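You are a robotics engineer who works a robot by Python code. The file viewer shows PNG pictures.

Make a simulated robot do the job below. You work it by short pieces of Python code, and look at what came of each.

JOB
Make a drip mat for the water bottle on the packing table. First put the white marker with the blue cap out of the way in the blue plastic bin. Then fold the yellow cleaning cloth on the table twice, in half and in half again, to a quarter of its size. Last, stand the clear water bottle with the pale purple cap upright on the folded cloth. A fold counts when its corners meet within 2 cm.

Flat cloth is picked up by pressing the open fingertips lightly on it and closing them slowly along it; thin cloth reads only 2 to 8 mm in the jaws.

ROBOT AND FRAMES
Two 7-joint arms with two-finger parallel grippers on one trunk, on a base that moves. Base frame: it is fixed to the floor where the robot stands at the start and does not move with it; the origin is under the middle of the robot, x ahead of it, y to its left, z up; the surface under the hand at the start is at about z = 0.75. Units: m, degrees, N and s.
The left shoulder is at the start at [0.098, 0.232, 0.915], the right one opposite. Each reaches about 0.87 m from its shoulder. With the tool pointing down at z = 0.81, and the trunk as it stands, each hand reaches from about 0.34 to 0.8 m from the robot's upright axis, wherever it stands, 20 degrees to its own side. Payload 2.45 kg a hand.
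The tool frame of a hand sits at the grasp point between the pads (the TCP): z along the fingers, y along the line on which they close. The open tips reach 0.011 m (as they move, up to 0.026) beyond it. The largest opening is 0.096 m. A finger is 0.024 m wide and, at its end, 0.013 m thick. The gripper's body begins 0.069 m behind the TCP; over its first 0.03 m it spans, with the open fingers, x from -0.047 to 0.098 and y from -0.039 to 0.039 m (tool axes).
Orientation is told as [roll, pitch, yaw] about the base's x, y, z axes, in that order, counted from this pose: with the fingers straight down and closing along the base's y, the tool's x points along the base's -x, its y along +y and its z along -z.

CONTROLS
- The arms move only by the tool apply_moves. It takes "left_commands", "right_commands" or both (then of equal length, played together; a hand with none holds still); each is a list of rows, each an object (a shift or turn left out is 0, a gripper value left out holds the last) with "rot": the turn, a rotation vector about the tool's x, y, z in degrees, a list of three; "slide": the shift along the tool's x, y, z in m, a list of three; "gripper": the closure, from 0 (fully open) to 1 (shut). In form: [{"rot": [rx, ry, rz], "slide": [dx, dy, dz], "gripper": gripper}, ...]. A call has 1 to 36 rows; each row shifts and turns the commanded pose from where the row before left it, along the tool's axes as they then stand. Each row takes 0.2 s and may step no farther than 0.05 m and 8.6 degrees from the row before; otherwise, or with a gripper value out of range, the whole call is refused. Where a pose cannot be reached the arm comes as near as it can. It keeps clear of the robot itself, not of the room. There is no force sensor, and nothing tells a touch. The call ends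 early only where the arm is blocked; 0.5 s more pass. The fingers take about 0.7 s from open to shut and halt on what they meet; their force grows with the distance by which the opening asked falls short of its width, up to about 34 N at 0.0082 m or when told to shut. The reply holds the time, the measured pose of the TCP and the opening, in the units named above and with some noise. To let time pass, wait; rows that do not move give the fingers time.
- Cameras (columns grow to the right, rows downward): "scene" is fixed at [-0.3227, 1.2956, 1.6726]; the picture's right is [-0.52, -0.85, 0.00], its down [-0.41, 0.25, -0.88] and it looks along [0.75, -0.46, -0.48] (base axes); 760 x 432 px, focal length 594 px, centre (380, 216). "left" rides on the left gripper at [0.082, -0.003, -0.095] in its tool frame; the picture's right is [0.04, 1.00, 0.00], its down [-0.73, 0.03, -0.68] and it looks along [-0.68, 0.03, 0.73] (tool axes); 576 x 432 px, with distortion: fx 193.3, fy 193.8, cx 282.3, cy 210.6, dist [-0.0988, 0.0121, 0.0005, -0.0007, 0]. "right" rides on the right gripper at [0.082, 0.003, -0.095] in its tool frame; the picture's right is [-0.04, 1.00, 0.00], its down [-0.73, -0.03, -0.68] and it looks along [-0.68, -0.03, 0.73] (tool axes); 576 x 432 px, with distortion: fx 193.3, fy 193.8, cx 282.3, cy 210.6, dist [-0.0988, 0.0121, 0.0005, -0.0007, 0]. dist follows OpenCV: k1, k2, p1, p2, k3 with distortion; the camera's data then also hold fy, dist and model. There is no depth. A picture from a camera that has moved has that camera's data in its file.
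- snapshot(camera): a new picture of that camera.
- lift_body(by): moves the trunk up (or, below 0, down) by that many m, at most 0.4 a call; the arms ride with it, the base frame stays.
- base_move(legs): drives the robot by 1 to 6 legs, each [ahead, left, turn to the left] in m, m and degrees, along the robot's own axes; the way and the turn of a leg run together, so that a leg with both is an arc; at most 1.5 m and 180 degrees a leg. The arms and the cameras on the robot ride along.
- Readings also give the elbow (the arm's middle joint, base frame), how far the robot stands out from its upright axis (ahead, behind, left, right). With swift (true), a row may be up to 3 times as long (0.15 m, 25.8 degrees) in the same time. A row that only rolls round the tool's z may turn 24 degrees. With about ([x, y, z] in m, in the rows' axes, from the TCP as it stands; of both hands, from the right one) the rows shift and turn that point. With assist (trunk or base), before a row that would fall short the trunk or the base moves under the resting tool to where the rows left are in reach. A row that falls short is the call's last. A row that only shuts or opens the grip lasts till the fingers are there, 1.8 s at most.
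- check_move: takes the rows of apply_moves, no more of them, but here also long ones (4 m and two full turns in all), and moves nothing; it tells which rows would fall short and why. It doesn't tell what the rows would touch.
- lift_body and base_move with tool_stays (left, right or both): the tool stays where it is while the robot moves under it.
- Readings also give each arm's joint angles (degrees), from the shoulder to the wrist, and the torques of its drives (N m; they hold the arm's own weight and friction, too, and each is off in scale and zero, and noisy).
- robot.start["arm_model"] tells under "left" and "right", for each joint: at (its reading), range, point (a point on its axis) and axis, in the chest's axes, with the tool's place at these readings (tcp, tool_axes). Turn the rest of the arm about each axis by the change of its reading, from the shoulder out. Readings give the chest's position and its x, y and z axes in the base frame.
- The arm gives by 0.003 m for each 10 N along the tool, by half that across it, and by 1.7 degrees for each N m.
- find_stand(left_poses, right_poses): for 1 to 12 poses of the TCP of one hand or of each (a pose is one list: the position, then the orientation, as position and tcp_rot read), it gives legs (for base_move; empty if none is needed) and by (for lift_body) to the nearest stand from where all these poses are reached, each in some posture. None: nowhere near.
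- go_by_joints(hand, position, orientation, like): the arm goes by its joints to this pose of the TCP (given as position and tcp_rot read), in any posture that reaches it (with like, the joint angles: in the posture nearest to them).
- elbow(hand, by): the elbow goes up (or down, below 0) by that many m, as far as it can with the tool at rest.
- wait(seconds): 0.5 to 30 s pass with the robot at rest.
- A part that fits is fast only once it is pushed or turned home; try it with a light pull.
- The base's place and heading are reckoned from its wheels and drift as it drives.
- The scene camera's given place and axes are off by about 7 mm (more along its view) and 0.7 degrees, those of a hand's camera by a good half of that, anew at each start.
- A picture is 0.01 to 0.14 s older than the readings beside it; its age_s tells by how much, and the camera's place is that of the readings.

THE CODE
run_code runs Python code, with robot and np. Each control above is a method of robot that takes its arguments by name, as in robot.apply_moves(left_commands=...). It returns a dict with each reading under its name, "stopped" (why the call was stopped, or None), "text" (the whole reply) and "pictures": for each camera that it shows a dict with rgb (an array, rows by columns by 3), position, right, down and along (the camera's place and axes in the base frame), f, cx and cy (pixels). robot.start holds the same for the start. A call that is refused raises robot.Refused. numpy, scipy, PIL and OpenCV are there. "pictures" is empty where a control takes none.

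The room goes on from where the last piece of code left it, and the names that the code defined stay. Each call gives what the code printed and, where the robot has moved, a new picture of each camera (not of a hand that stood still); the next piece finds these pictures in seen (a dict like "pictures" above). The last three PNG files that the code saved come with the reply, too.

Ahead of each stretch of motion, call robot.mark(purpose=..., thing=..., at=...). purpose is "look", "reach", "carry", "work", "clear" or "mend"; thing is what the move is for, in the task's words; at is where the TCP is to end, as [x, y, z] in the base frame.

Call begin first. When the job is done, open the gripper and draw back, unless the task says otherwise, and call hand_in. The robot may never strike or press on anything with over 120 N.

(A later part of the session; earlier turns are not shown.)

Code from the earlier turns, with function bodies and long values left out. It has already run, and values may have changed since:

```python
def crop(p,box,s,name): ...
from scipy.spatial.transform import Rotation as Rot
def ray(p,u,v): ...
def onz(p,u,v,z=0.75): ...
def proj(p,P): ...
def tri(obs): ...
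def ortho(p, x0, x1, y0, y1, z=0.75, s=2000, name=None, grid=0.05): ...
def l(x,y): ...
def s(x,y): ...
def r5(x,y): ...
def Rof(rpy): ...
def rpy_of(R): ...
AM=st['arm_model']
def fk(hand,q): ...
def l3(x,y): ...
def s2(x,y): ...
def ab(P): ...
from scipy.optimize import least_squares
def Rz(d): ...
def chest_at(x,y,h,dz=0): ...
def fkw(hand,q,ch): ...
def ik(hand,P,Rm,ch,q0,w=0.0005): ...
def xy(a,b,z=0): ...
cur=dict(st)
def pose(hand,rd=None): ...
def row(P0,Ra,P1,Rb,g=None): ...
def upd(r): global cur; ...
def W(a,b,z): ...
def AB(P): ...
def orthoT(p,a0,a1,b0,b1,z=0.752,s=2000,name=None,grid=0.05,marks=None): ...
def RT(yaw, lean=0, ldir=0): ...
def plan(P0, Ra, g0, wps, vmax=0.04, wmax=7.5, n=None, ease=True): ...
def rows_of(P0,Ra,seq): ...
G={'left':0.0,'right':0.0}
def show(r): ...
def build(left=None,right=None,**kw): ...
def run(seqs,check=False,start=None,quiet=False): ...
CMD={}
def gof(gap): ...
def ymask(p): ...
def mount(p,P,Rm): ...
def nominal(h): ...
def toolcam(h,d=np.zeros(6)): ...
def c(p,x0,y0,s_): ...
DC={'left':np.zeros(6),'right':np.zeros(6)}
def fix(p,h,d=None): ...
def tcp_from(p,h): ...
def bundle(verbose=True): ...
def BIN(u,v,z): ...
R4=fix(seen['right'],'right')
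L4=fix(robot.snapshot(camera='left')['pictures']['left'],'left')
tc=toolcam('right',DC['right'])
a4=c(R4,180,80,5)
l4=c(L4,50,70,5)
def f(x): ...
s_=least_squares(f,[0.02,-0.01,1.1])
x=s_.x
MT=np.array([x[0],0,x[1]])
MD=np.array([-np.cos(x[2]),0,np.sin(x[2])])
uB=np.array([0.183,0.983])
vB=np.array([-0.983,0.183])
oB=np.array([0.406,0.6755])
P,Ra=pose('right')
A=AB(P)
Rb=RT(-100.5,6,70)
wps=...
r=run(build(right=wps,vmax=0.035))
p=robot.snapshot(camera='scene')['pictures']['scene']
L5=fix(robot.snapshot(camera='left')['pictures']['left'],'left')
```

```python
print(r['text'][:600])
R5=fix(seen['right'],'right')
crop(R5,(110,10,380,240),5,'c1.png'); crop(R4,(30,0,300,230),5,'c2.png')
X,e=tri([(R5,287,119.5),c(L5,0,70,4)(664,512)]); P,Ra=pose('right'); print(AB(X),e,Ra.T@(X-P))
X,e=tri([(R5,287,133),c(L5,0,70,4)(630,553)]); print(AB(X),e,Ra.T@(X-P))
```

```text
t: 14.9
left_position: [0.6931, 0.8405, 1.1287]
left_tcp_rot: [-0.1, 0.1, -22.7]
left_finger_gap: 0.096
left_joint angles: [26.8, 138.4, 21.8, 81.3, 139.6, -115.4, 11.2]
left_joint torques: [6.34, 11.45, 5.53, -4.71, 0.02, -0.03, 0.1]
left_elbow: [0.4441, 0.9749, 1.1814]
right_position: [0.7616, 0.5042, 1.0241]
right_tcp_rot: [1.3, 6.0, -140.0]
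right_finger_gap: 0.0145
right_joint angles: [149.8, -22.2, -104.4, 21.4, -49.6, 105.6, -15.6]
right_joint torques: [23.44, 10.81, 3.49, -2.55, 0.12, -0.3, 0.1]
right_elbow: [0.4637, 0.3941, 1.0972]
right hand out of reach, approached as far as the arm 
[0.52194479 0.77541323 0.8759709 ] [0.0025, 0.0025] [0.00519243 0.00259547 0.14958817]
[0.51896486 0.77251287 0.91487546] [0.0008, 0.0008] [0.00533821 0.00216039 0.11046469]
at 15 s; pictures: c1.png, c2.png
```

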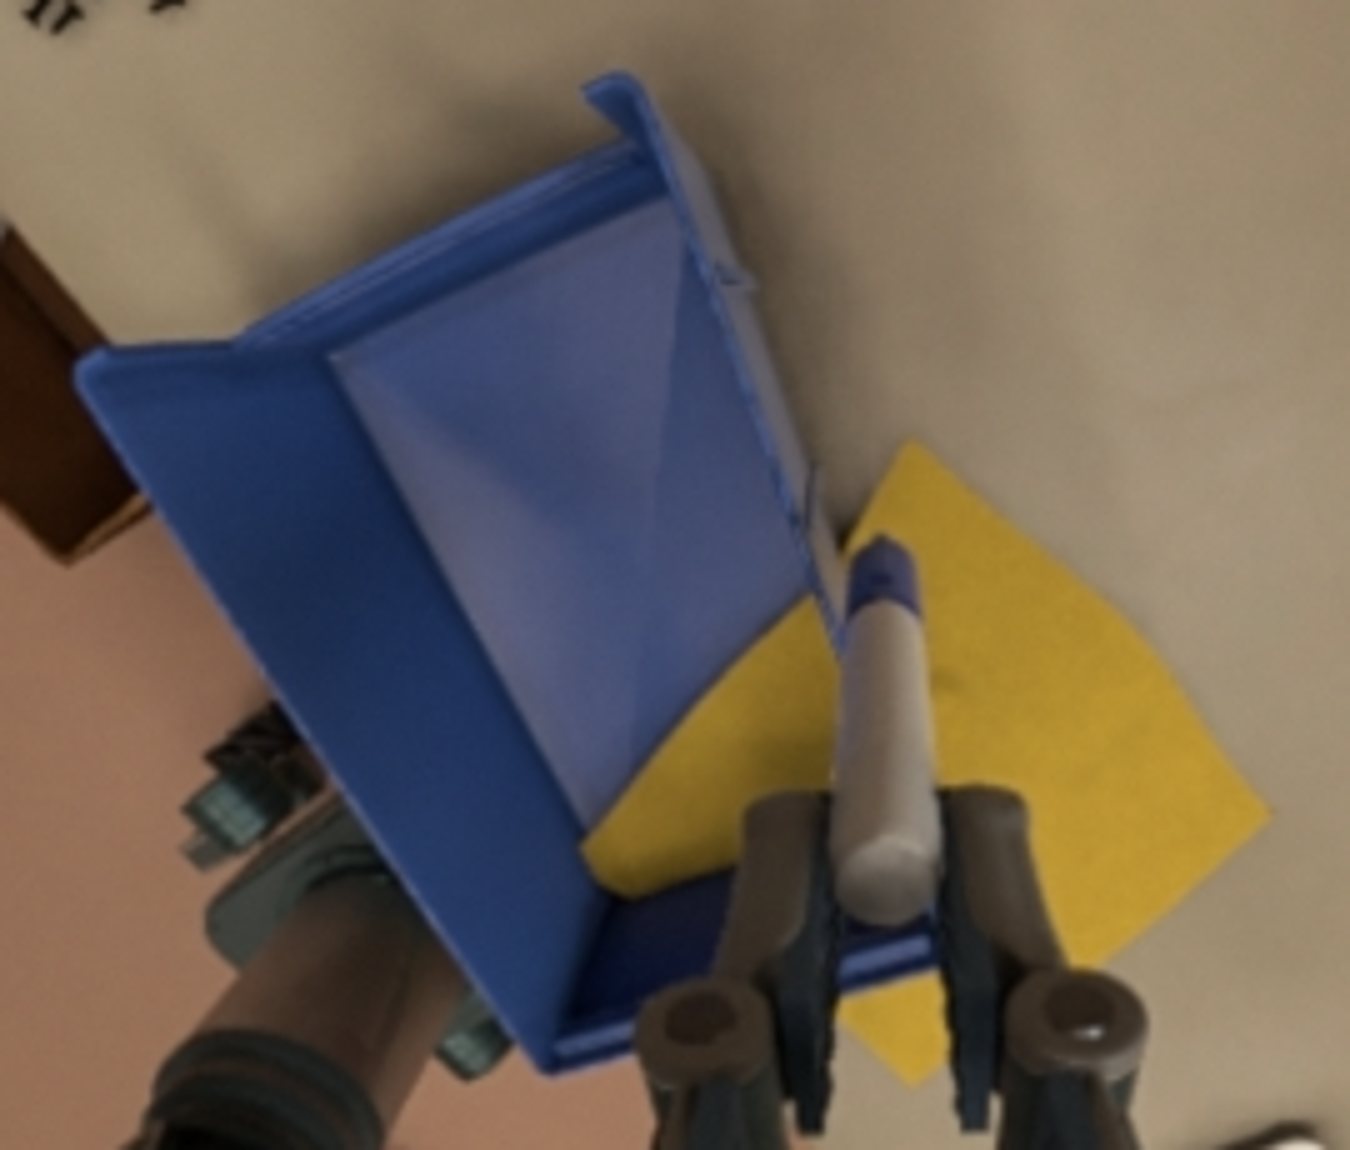

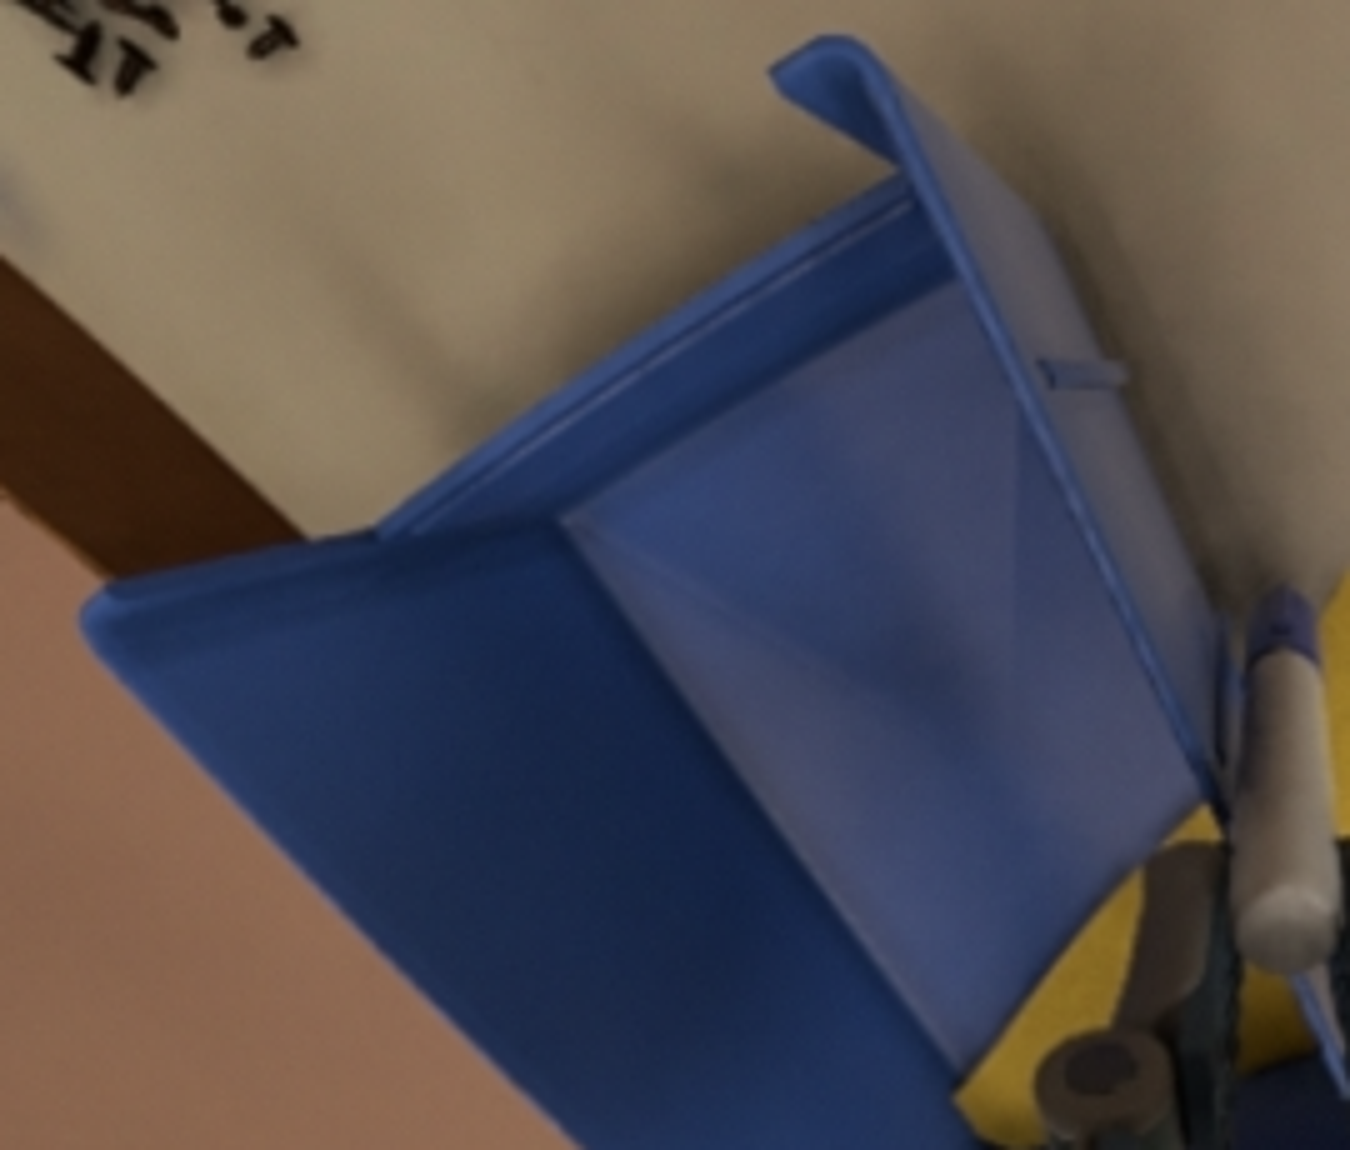

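```python
a5=c(R5,110,10,5); a4b=c(R4,30,0,5)
for k,v in {'floorFL':[a5(330,355),a4b(557,517)],'clothInL':[a5(580,850),a4b(953,1100)],'clothFL':[a5(913,438),a4(602,168)],'clothFR':[a5(1273,812),a4(1075,602)],'clothNR':[a5(917,1085),c(L5,0,70,4)(334,239)],'lip':[a5(240,342),a4b(378,530)]}.items():
    X,e=tri(v); A=AB(X); print(k,A.round(4),e,'uv',((A[:2]-oB)@uB).round(3),((A[:2]-oB)@vB).round(3),AB(onz(*v[0],z=0.75)).round(3))
TIP=np.array([0.005,0.001,0.151])
def capwp(Pc,Rm): return (Pc-Rm@TIP,Rm,None)
P,Ra=pose('right')
wps=[capwp(W(0.52,0.79,0.895),RT(-113,16,65)),capwp(BIN(0.15,-0.005,0.892),RT(-100.5,26,79.5)),capwp(BIN(0.165,0.0,0.83),RT(-100.5,33,79.5))]
for w in wps: print(AB(w[0]).round(3))
run(build(right=wps,vmax=0.03,wmax=6),check=True)
run(build(right=wps+[capwp(BIN(0.185,0.0,0.762),RT(-100.5,42,79.5))],vmax=0.03,wmax=6),check=True)
```

```text
floorFL [0.391  0.9033 0.7633] [0.0002, 0.0002] uv 0.221 0.056 [0.386 0.906 0.75 ]
clothInL [0.3454 0.7172 0.7614] [0.0005, 0.0005] uv 0.03 0.067 [0.34  0.713 0.75 ]
clothFL [0.5394 0.7807 0.7456] [0.0009, 0.0009] uv 0.128 -0.112 [0.54  0.781 0.75 ]
clothFR [0.6075 0.5794 0.7511] [0.0008, 0.0008] uv -0.058 -0.216 [0.608 0.579 0.75 ]
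clothNR [0.3995 0.5139 0.7436] [0.0002, 0.0002] uv -0.16 -0.023 [0.402 0.519 0.75 ]
lip [0.3976 0.9067 0.8242] [0.0001, 0.0001] uv 0.226 0.051 [0.362 0.927 0.75 ]
[0.5   0.748 1.039]
[0.424 0.753 1.026]
[0.419 0.753 0.954]
9 rows: every row is in reach
12 rows: every row is in reach
at 15 s; pictures: scene
```

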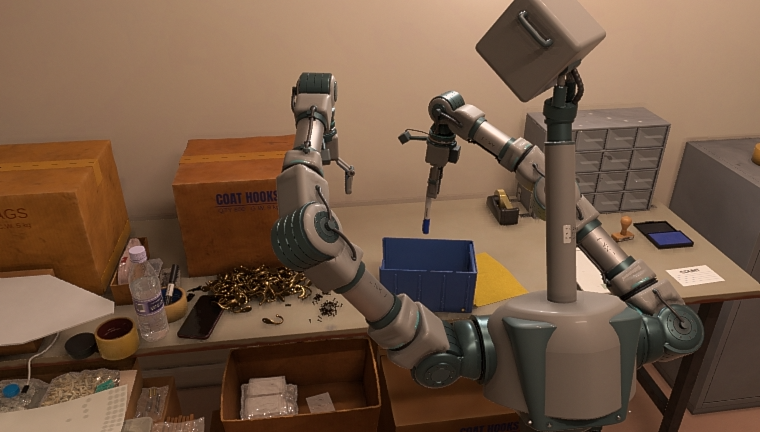

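```python
print(r['text'][560:900])
wps=[capwp(W(0.52,0.79,0.898),RT(-113,16,65)),capwp(BIN(0.15,-0.005,0.897),RT(-100.5,26,79.5)),capwp(BIN(0.17,0.0,0.825),RT(-100.5,34,79.5))]
robot.mark(purpose='carry',thing='white marker with the blue cap',at=[float(v) for v in capwp(BIN(0.19,0.0,0.768),RT(-100.5,42,79.5))[0]])
r=run(build(right=wps,vmax=0.03,wmax=6)); print(AB(wps[-1][0]),rpy_of(wps[-1][1]))
L6=fix(robot.snapshot(camera='left')['pictures']['left'],'left'); crop(L6,(0,70,280,300),4,'c2.png')
```

```text
of reach, approached as far as the arm can: row 5 (row 5: the arm would meet the robot's body; short by 0.011 m and 2.0 degrees)
right joints allow a turn about the tool's z of: [190.0, -150.0]
trunk travel left (down, up): [-0.09, 0.477]
robot x, y, heading: [0.1748, 0.6009, -22.7]
stands out: [0.633, 0.31, 0.532, 0.302]
chest position:
t 17.4 stopped None
left [0.3136 1.0432 1.129 ] [-0.1, 0.1, -22.7] gap 0.096 q [27.1, 138.5, 21.9, 80.9, 139.5, -115.8, 10.9] elb [0.03 1.07 1.18]
right [0.4183 0.7559 0.9451] [0.0, 33.6, -123.3] gap 0.0145 q [146.3, 14.3, -95.3, 95.6, -57.4, 56.8, 0.5] elb [0.31 0.33 1.1 ]
chest [0.2544, 0.5683, 0.9196]
[0.41998372 0.75569226 0.94738871] [   0.           34.         -123.26972663]
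at 17 s; pictures: scene, right, c2.png
```

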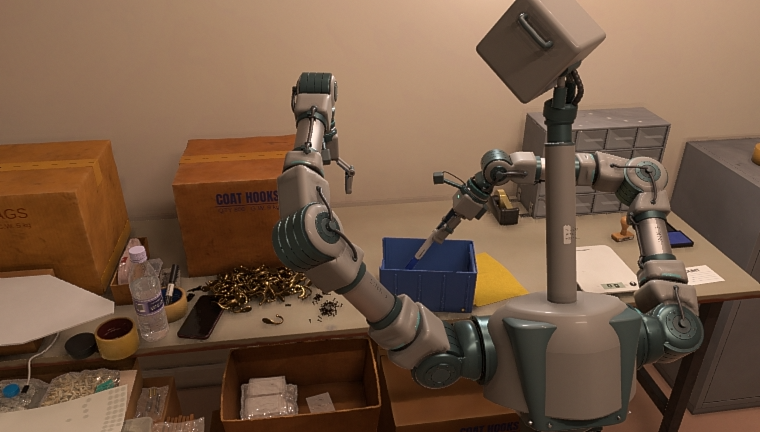

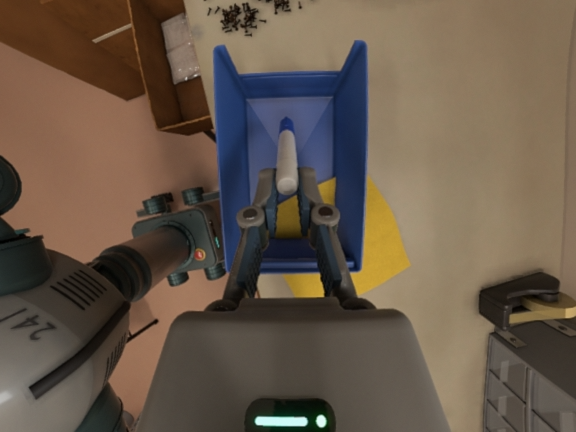

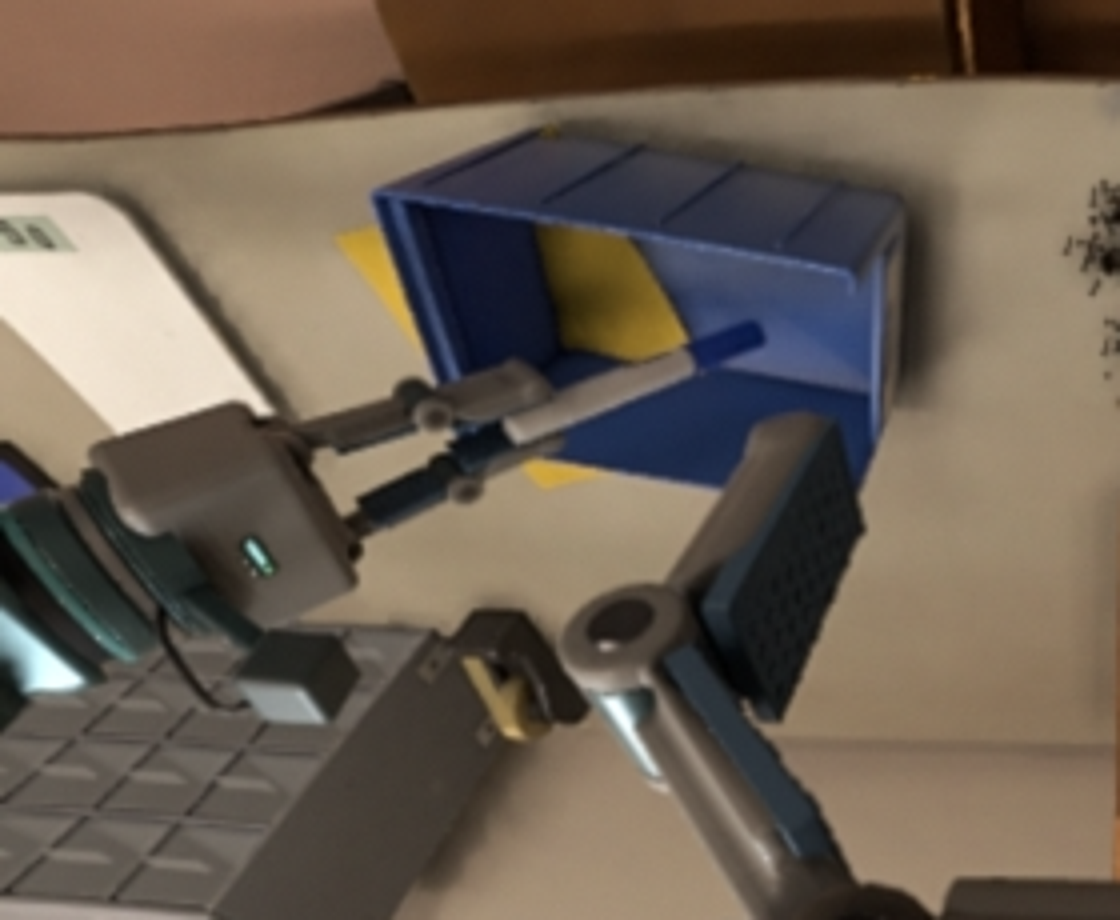

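```python
Rb=RT(-100.5,44,79.5)
w=capwp(BIN(0.203,0.002,0.769),Rb)
sq=build(right=[w],vmax=0.025,wmax=5)
sq['right']+=[(w[0],Rb,gof(0.02)),(w[0],Rb,gof(0.04))]
robot.mark(purpose='carry',thing='white marker with the blue cap',at=[float(v) for v in w[0]])
r=run(sq)
L7=fix(robot.snapshot(camera='left')['pictures']['left'],'left'); crop(L7,(0,70,280,300),4,'c2.png')
```

```text
t 19.2 stopped None
left [0.3137 1.0431 1.1289] [-0.1, 0.1, -22.7] gap 0.096 q [27.1, 138.4, 21.8, 80.9, 139.5, -115.7, 10.9] elb [0.04 1.07 1.18]
right [0.4196 0.7684 0.874 ] [-0.1, 43.9, -123.1] gap 0.0405 q [140.7, 17.1, -102.2, 106.0, -69.6, 36.2, 6.8] elb [0.33 0.31 1.07]
chest [0.2543, 0.5683, 0.92]
at 19 s; pictures: scene, right, c2.png
```

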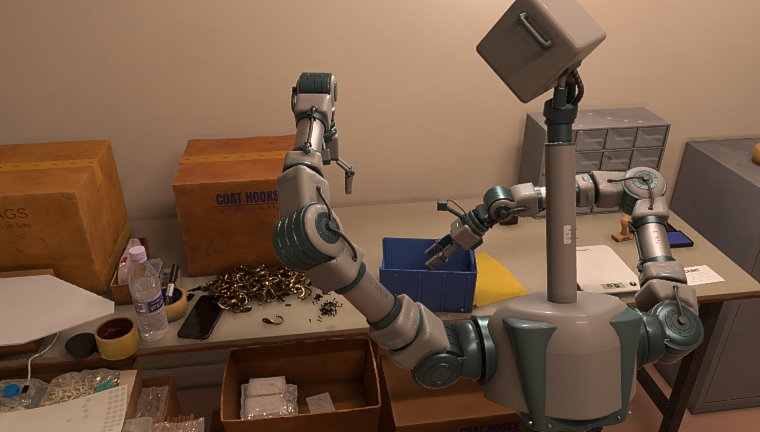

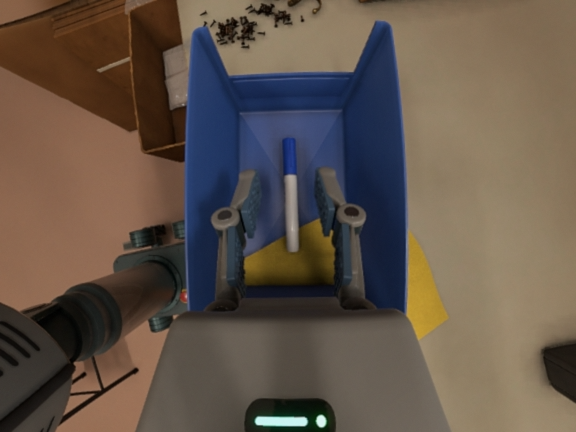

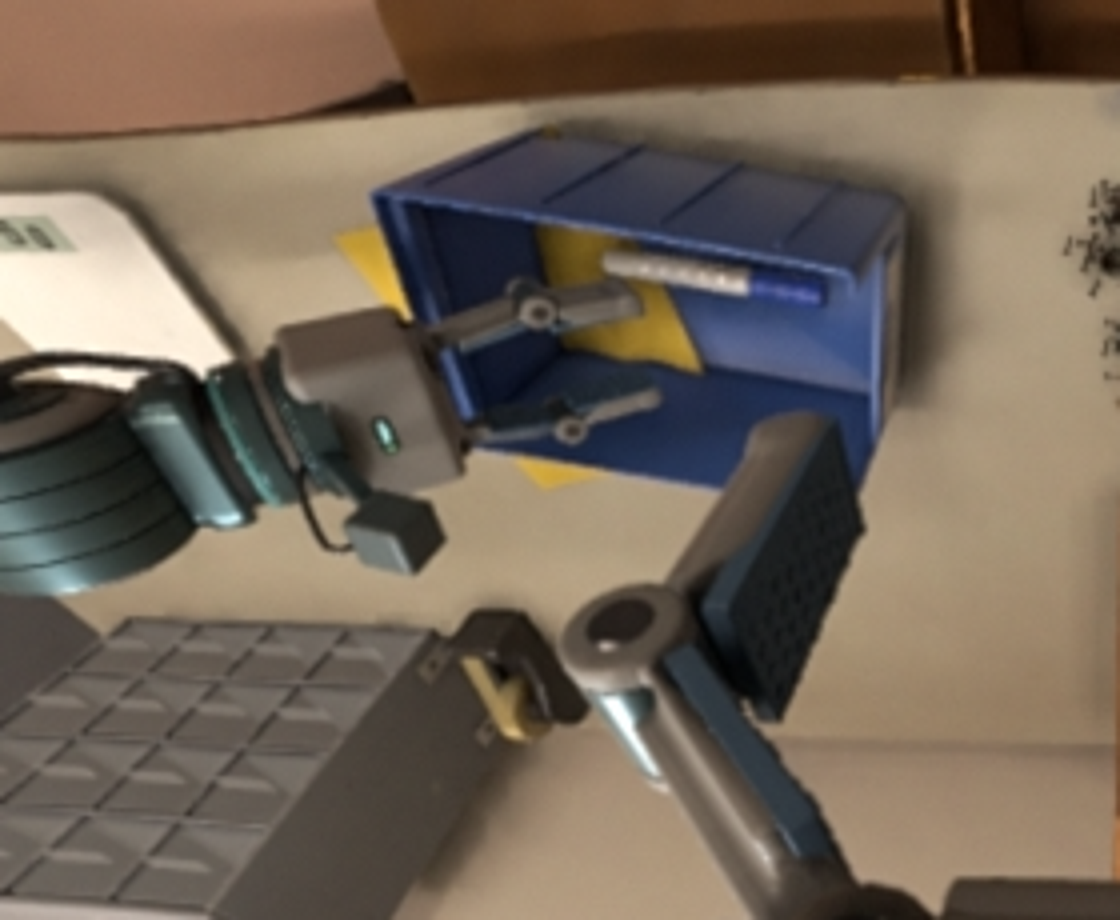

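```python
P,Ra=pose('right')
Rp=RT(-73,22,107); Pp=W(0.497,0.573,0.766)
rw=[(P-0.07*Ra[:,2]+np.array([0,0,0.025]),Ra,None),(W(0.46,0.60,0.925),RT(-86,33,93),gof(0.07)),(Pp+W(0.004,-0.012,0.05),Rp,gof(0.092))]
Rl=RT(-100.5); Pl=BIN(0.155,-0.070,0.862)
lw=[(W(0.42,0.90,1.06),RT(-55),gof(0.07)),(Pl+np.array([0,0,0.075]),Rl,gof(0.04))]
sq=build(left=lw,right=rw); run(sq,check=True)
run(build(left=lw+[(Pl,Rl,None)],right=rw+[(Pp,Rp,None),(W(0.47,0.45,0.766),RT(-90,22,90),None)]),check=True)
for (a_,b_) in zip(sq['left'],sq['right']): print(AB(a_[0]).round(3),AB(b_[0]).round(3))
```

```text
16 rows: every row is in reach
18 rows: every row is in reach
[0.32  1.034 1.127] [0.417 0.764 0.888]
[0.332 1.016 1.123] [0.413 0.755 0.912]
[0.346 0.996 1.117] [0.412 0.742 0.935]
[0.359 0.977 1.109] [0.411 0.727 0.948]
[0.373 0.959 1.1  ] [0.412 0.71  0.949]
[0.386 0.941 1.089] [0.418 0.687 0.947]
[0.4   0.924 1.078] [0.428 0.661 0.943]
[0.413 0.908 1.066] [0.439 0.636 0.938]
[0.426 0.893 1.054] [0.451 0.614 0.931]
[0.439 0.878 1.039] [0.461 0.599 0.924]
[0.452 0.864 1.022] [0.469 0.588 0.913]
[0.465 0.851 1.003] [0.477 0.578 0.895]
[0.478 0.838 0.982] [0.485 0.57  0.872]
[0.491 0.826 0.96 ] [0.493 0.564 0.845]
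[0.499 0.818 0.944] [0.499 0.561 0.825]
[0.503 0.815 0.937] [0.501 0.561 0.816]
at 19 s; pictures: scene
```

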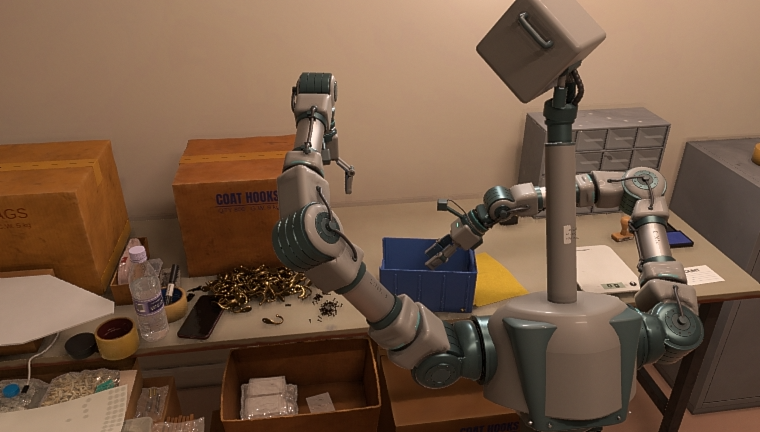

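```python
robot.mark(purpose='reach',thing='yellow cleaning cloth (and the blue bin that pins it)',at=[float(v) for v in Pp])
r=run(sq)
```

```text
t 24.2 stopped None
left [0.504  0.8138 0.9378] [0.0, 0.0, -123.2] gap 0.0395 q [-25.0, 146.4, 65.3, 85.6, 123.9, -94.2, -55.1] elb [0.26 1.02 1.11]
right [0.5019 0.5625 0.8154] [0.4, 22.0, -95.7] gap 0.0927 q [129.2, 31.7, -97.8, 90.5, -59.3, 76.3, -50.9] elb [0.33 0.23 1.  ]
chest [0.2556, 0.5674, 0.9192]
at 24 s; pictures: scene, right, left
```

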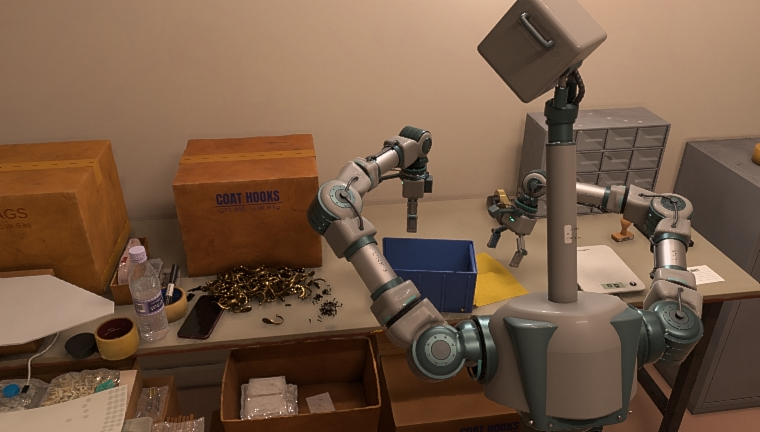

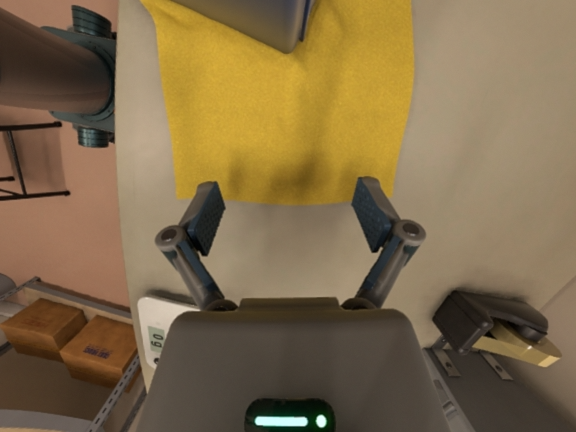

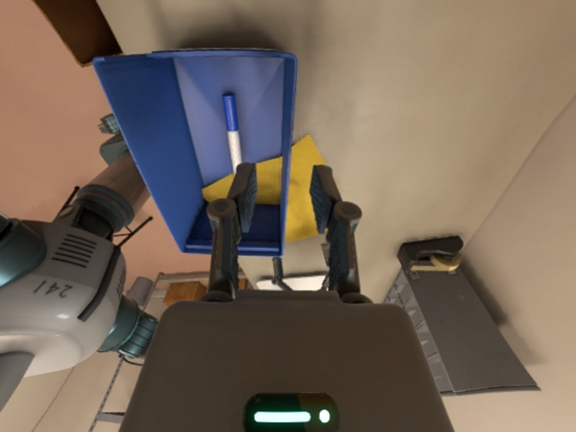

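```python
R8=fix(seen['right'],'right'); L8=fix(seen['left'],'left')
orthoT(R8,0.3,0.7,0.35,0.8,z=0.75,name='c1.png',s=2400,marks=[(0.497,0.573)])
crop(L8,(170,35,380,275),5,'c2.png')
for uv in [(296,60),(291,130),(286,190),(282,250)]: print(AB(onz(L8,*uv,z=0.871)).round(4))
print(AB(Pl))
```

```text
[0.5223 0.8836 0.871 ]
[0.5127 0.8352 0.871 ]
[0.5    0.7747 0.871 ]
[0.4801 0.6727 0.871 ]
[0.503175 0.815055 0.862   ]
at 24 s; pictures: c1.png, c2.png
```

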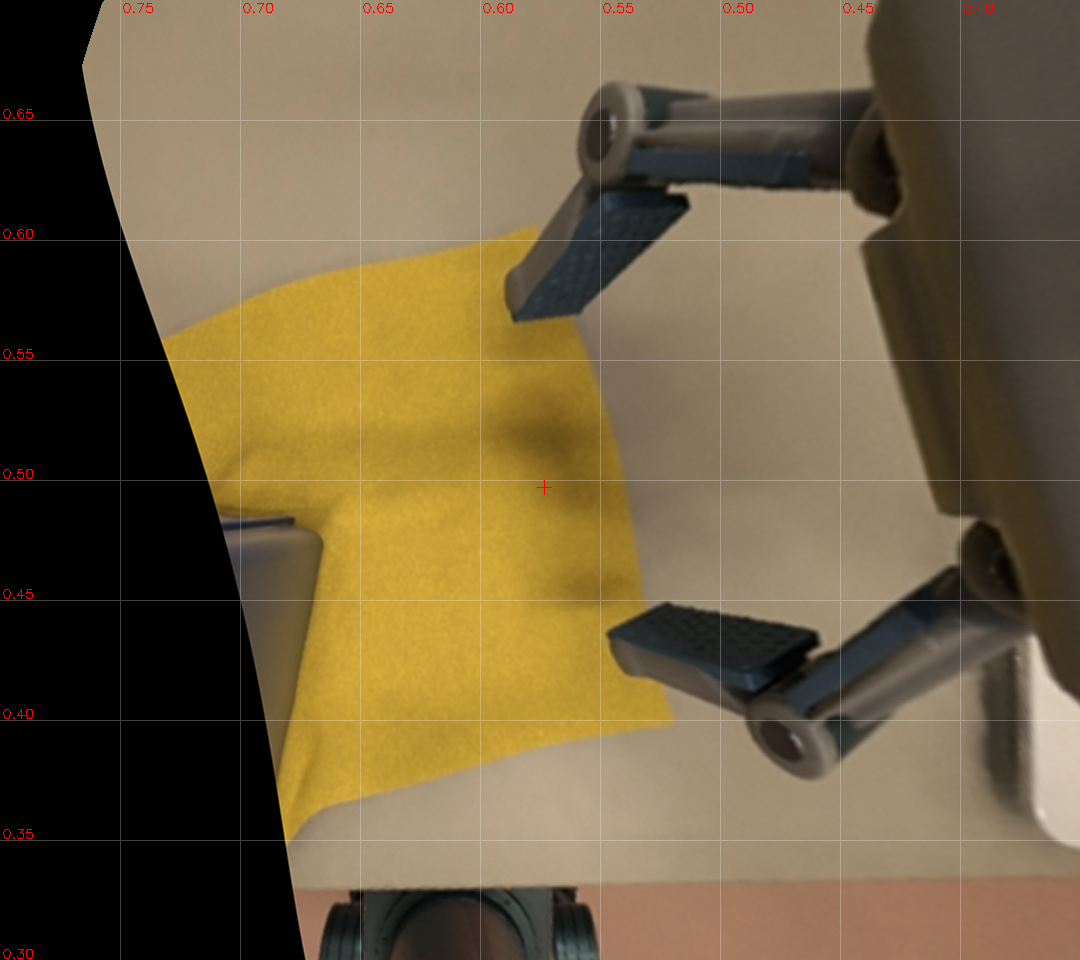

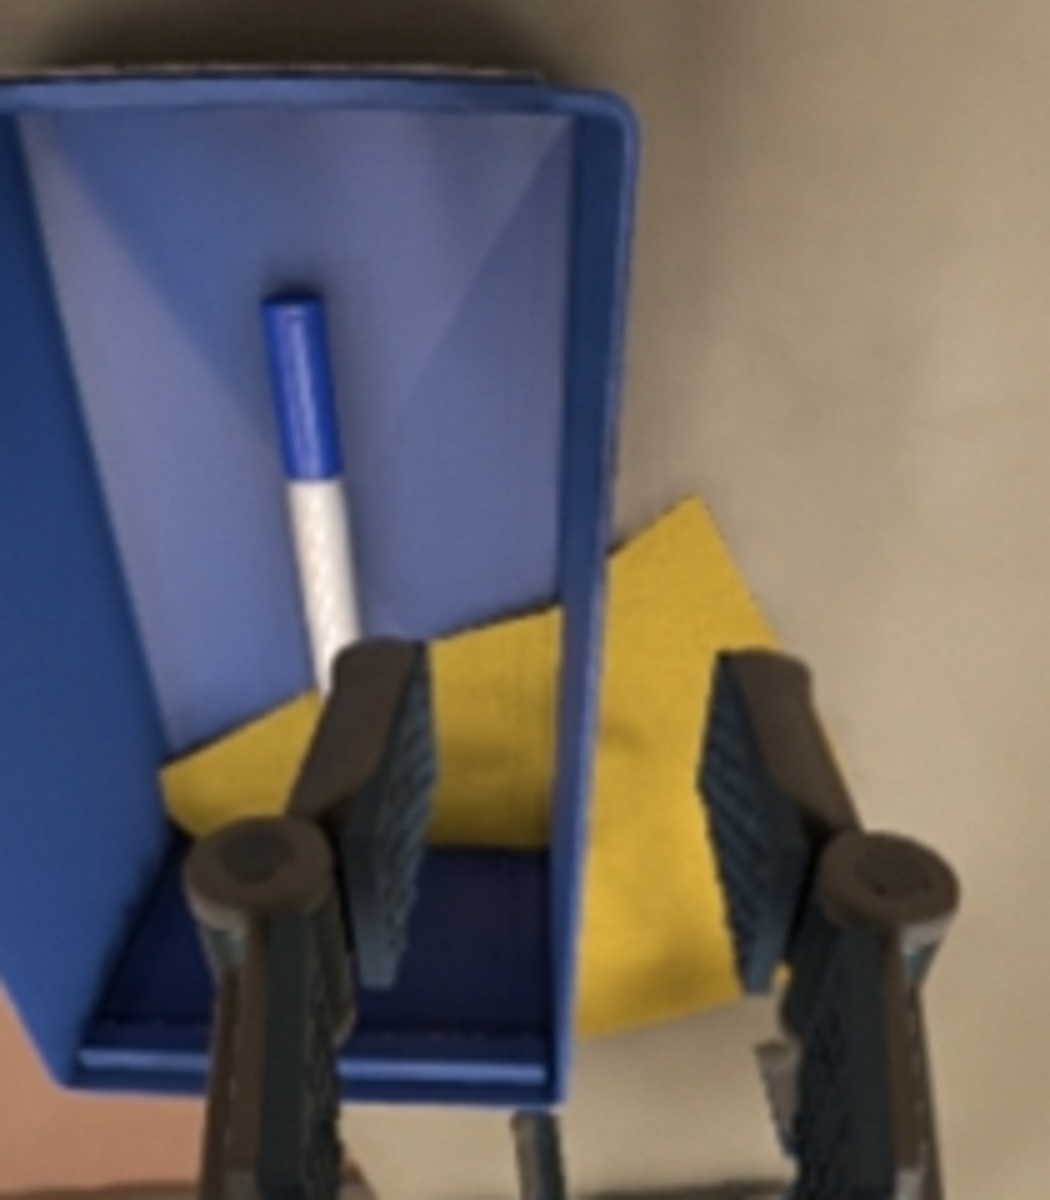

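```python
Rl=RT(-101.3); Pl=W(0.508,0.815,0.862)
Pp=W(0.497,0.574,0.763)
sq=build(left=[(Pl,Rl,gof(0.03))],right=[(Pp,Rp,None)],vmax=0.022)
sq['left']+=[(Pl,Rl,gof(0.012)),(Pl,Rl,1.0),(Pl,Rl,1.0)]; sq['right']+=[(Pp,Rp,None)]*3
tq={h:np.array(cur[h+'_joint torques']) for h in G}
robot.mark(purpose='reach',thing='yellow cleaning cloth (and the blue bin that pins it)',at=[float(v) for v in Pp])
r=run(sq)
def jac(h,rd=None):
    rd=rd or cur
    ch=(np.array(rd['chest position']),np.array(rd['chest axes']).T); q=np.array(rd[h+'_joint angles'],float); J=np.zeros((6,7)); p0,R0_,_=fkw(h,q,ch)
    for i in range(7):
        dq=q.copy();dq[i]+=0.1; p,Rq,_=fkw(h,dq,ch); J[:3,i]=(p-p0)/np.radians(0.1); J[3:,i]=Rot.from_matrix(Rq@R0_.T).as_rotvec()/np.radians(0.1)
    return J
def force(h,t0):
    dt=np.array(cur[h+'_joint torques'])-t0; F=np.linalg.lstsq(jac(h)[:3].T,dt,rcond=None)[0]; return AB(F).round(1),dt.round(1)
for h in G: print(h,force(h,tq[h]))
```

```text
t 26.9 stopped None
left [0.5067 0.8163 0.8614] [-0.1, 0.0, -123.7] gap 0.0031 q [-29.8, 144.1, 61.9, 92.5, 119.5, -85.5, -53.1] elb [0.27 1.03 1.08]
right [0.4969 0.5739 0.7655] [0.1, 22.1, -95.9] gap 0.0927 q [124.7, 31.0, -99.3, 92.6, -63.1, 71.5, -49.7] elb [0.33 0.24 0.97]
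chest [0.2538, 0.5665, 0.9195]
left (array([-1.4,  0.2,  1.4]), array([ 0.6, -0.4,  0.5,  0.5, -0.1,  0.1, -0. ]))
right (array([ -0.7,  -0. , -10.8]), array([-5.7, -0.1, -3.7,  1. , -0.4,  0.5, -0.1]))
at 27 s; pictures: scene, right, left
```

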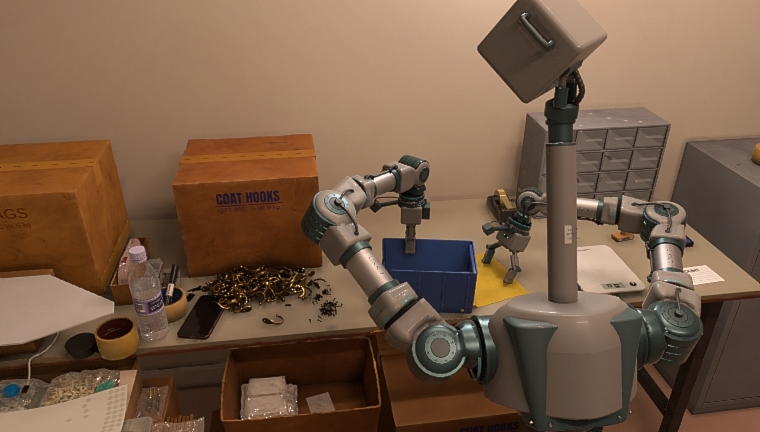

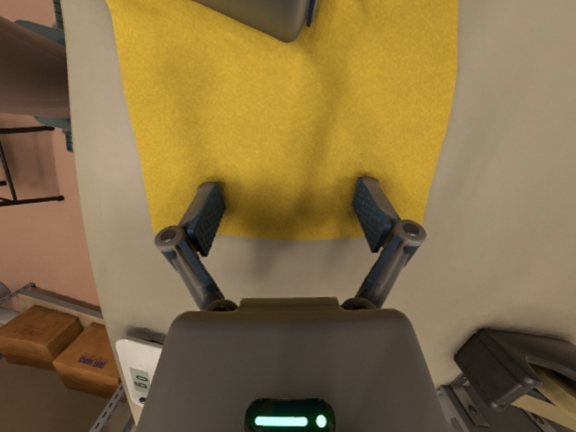

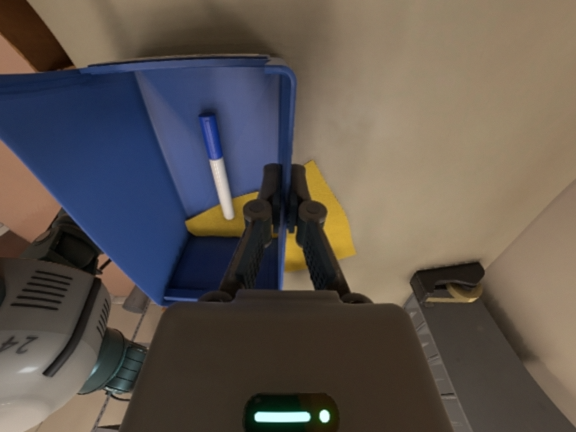

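```python
e2=W(np.cos(np.radians(107)),np.sin(np.radians(107)),0)
P0,Ra=CMD['right']
seq=[(P0-e2*d+np.array([0,0,-0.001]),Ra,None) for d in (0.003,0.009,0.016,0.023,0.028,0.03)]
robot.mark(purpose='work',thing='yellow cleaning cloth',at=[float(v) for v in P0-0.12*e2])
r=run({'right':seq},start={'right':(P0,Ra)}); print(AB(seq[-1][0]))
for h in G: print(h,force(h,tq[h]))
L9=fix(robot.snapshot(camera='left')['pictures']['left'],'left'); crop(L9,(140,100,400,320),4,'c2.png')
```

```text
t 28.6 stopped None
left [0.5082 0.8146 0.8637] [0.1, -0.4, -122.5] gap 0.0031 q [-31.2, 144.0, 63.1, 92.3, 118.8, -85.7, -51.6] elb [0.27 1.03 1.08]
right [0.5044 0.5486 0.7657] [-0.1, 22.4, -96.1] gap 0.092 q [124.1, 33.6, -99.7, 91.6, -62.4, 72.5, -52.9] elb [0.32 0.22 0.97]
chest [0.2545, 0.5672, 0.922]
[0.50577115 0.54531086 0.762     ]
left (array([-6. ,  6.7, -0.8]), array([-0.7, -2.2, -1.8,  1.3, -0.9, -1.8, -0.7]))
right (array([ -1.7, -16.3,  -7.3]), array([-4.4,  7.2, -5.5, -0.9, -2.1,  2.5, -0.2]))
at 29 s; pictures: scene, right, c2.png
```

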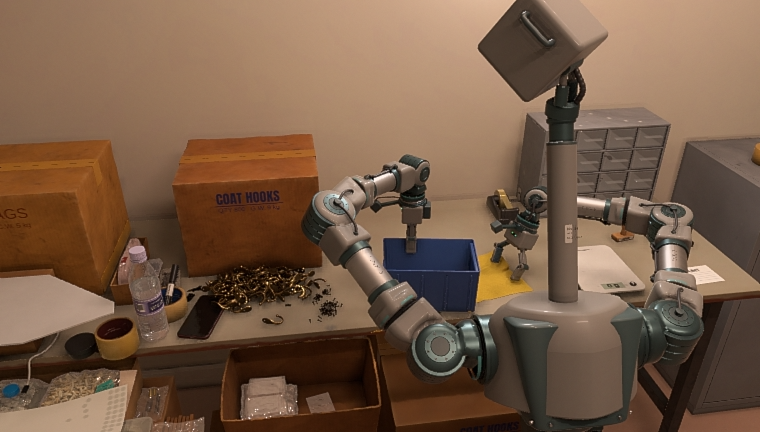

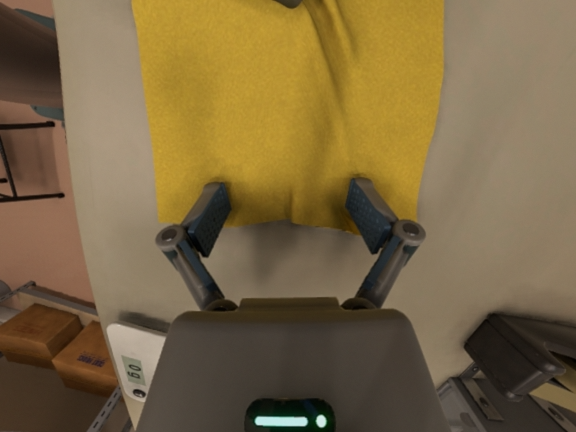

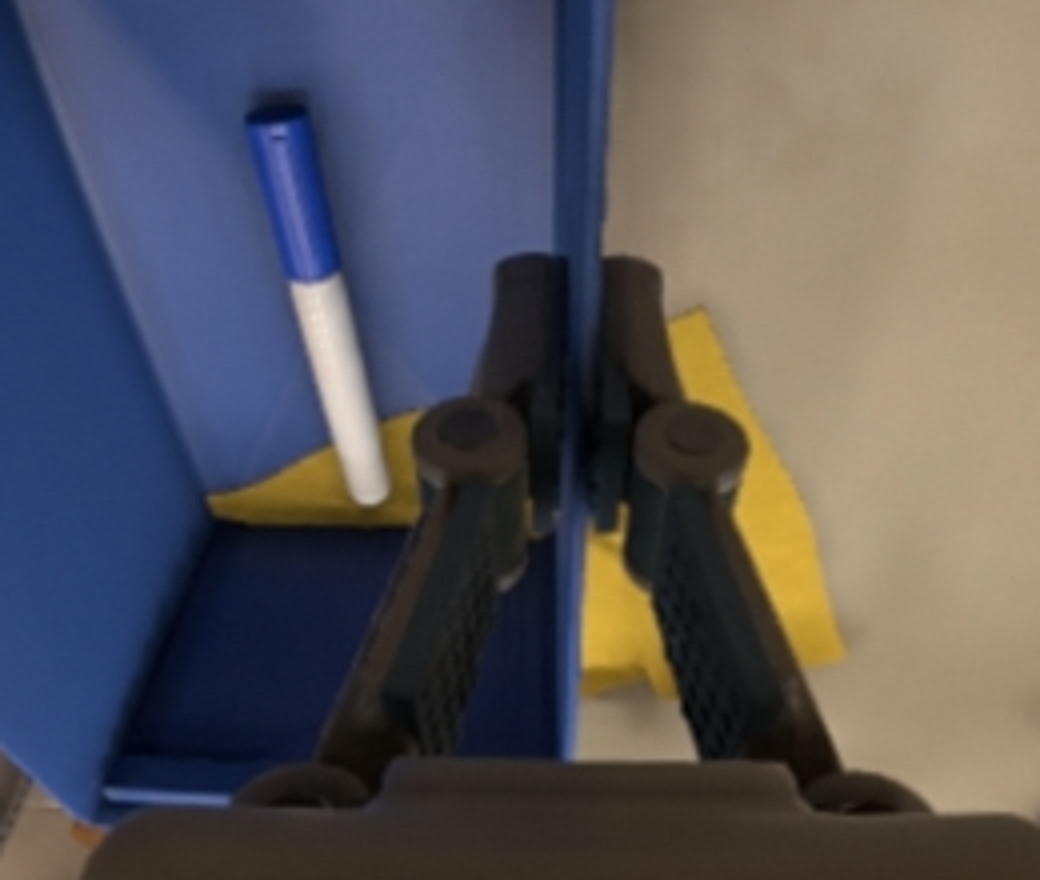

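```python
R9=fix(seen['right'],'right')
crop(R9,(110,0,470,260),3,'c1.png'); crop(seen['scene'],(370,220,550,325),6,'c2.png')
crop(L9,(0,30,380,330),3,'c3.png')
print(cur['right joints allow a turn about the tool\'s z of'] if 'right joints allow a turn about the tool\'s z of' in cur else '')
```

```text
[250.0, -120.0]
at 29 s; pictures: c1.png, c2.png, c3.png
```

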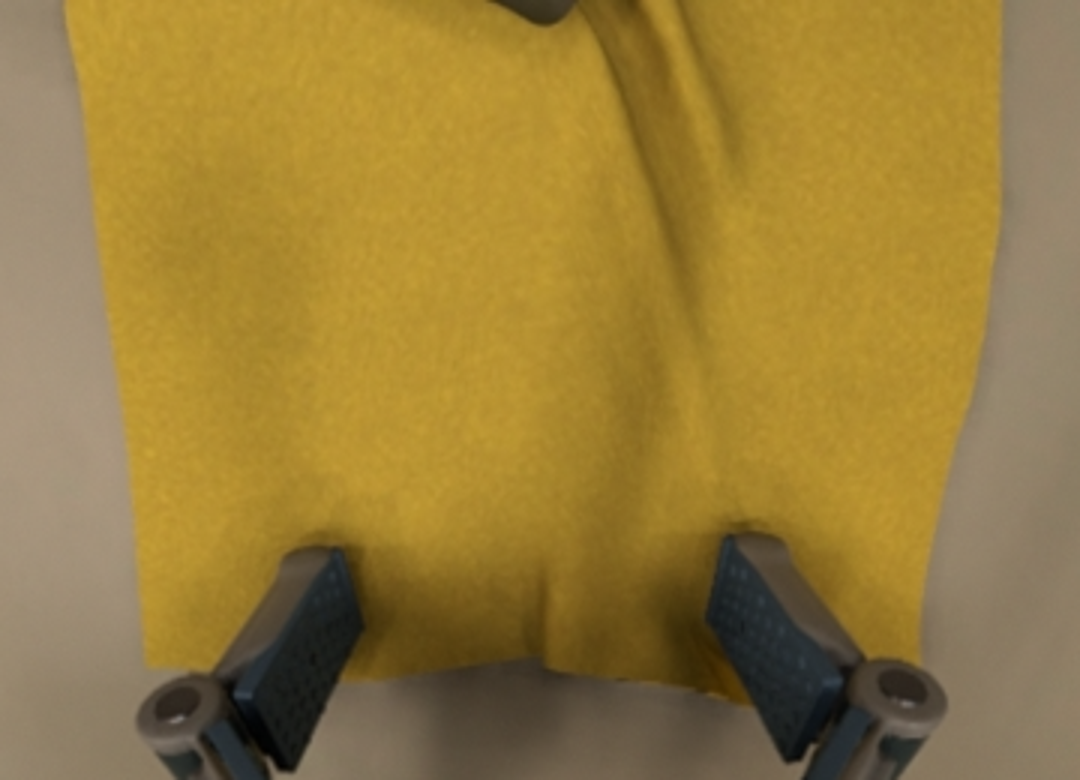

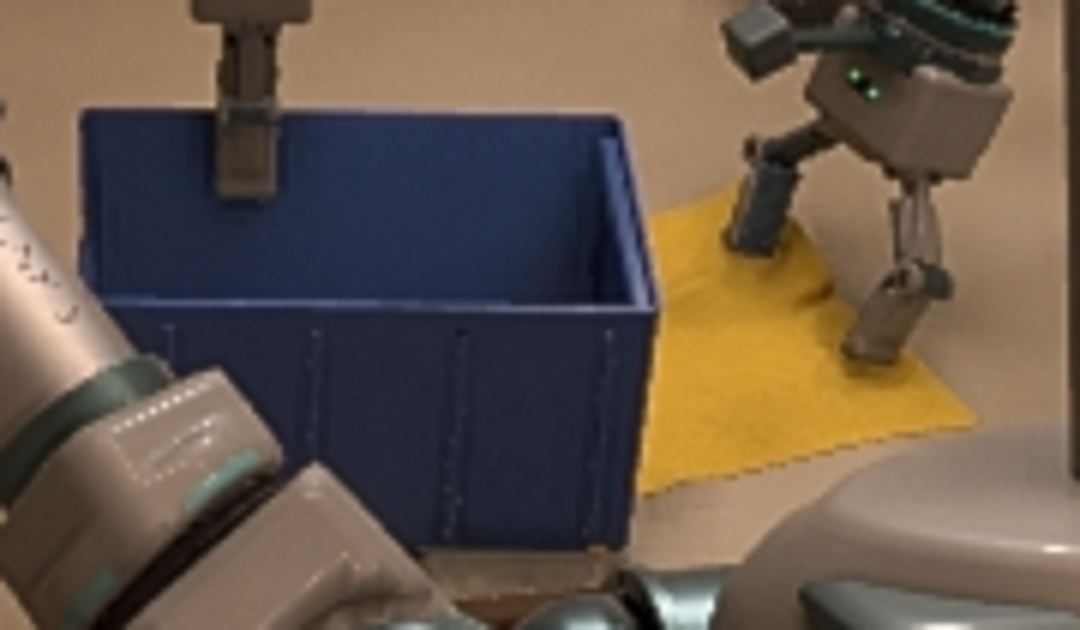

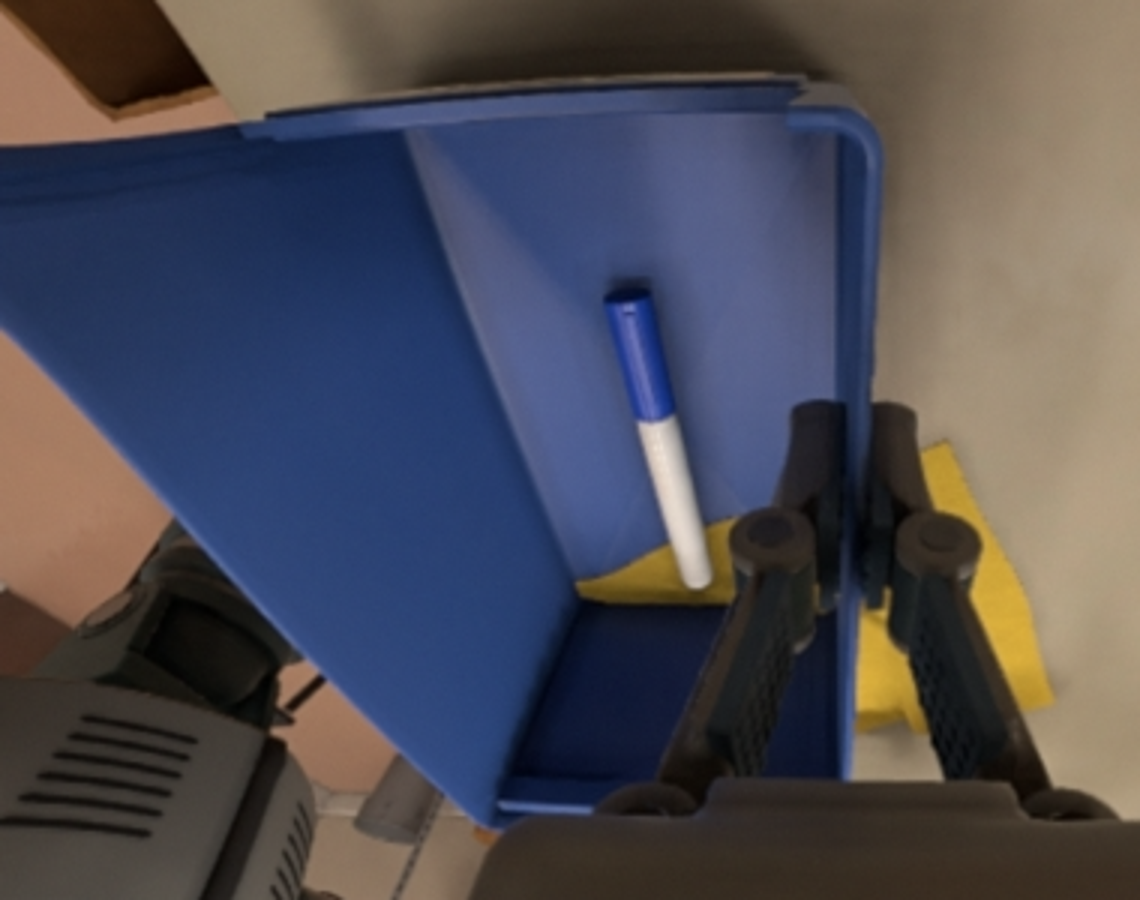

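```python
def chest(): return (np.array(cur['chest position']),np.array(cur['chest axes']).T)
def multi(h,P,Rm,n=25,ch=None,seed=0):
    rg=np.array(AM[h]['range']); rs=np.random.RandomState(seed); out=[]
    for i in range(n):
        q,e,er=ik(h,P,Rm,ch or chest(),rg[:,0]+rs.rand(7)*(rg[:,1]-rg[:,0]),w=0.0002)
        if e<1e-3 and er<0.5: out.append(q)
    return out
for q in multi('left',W(0.41,0.53,0.86),RT(17),n=40):
    print(q.round(0),AB(fkw('left',q,chest())[2][3]).round(2))
```

```text
[129.   3. -84.  87. -74.  97. -77.] [0.36 0.84 1.02]
[ 113.   -1.  -65.   87.   89. -115.  105.] [0.37 0.82 0.93]
[ 146.    2. -105.   87.  -55.   80.  -85.] [0.32 0.83 1.1 ]
[ 113.   -1.  -65.   87.   89. -115.  105.] [0.37 0.82 0.93]
[120.   2. -74.  87. -82. 106. -75.] [0.37 0.83 0.97]
[ 113.   -1.  -65.   87.   89. -115.  105.] [0.37 0.82 0.93]
[113.  -1. -65.  87. -91. 115. -75.] [0.37 0.82 0.93]
[ 113.   -1.  -65.   87.   89. -115.  105.] [0.37 0.82 0.93]
[117.   0. -70.  87. -86. 110. -75.] [0.37 0.83 0.96]
[113.  -1. -65.  87. -91. 115. -75.] [0.37 0.82 0.93]
[ 126.    3.  -81.   87.  104. -100.  103.] [0.36 0.84 1.01]
[ 113.   -1.  -65.   87.   89. -115.  105.] [0.37 0.82 0.93]
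[ 126.    3.  -81.   87.  103. -100.  104.] [0.36 0.84 1.  ]
[140.   3. -98.  87. -62.  86. -82.] [0.33 0.84 1.07]
[ 113.   -1.  -65.   87.   89. -115.  105.] [0.37 0.82 0.93]
[124.   2. -78.  87. -79. 102. -76.] [0.36 0.84 0.99]
[113.  -1. -65.  87. -91. 115. -75.] [0.37 0.82 0.93]
[140.   3. -98.  87. -62.  86. -82.] [0.33 0.84 1.07]
[ 113.   -1.  -65.   87.   89. -115.  105.] [0.37 0.82 0.93]
[ 113.   -1.  -65.   87.   89. -115.  105.] [0.37 0.82 0.93]
[ 157.   -2. -118.   87.  139.  -71.   86.] [0.28 0.81 1.15]
[ 147.    1. -106.   87.  -53.   79.  -86.] [0.31 0.83 1.11]
at 29 s; pictures: none, as the robot has not moved
```

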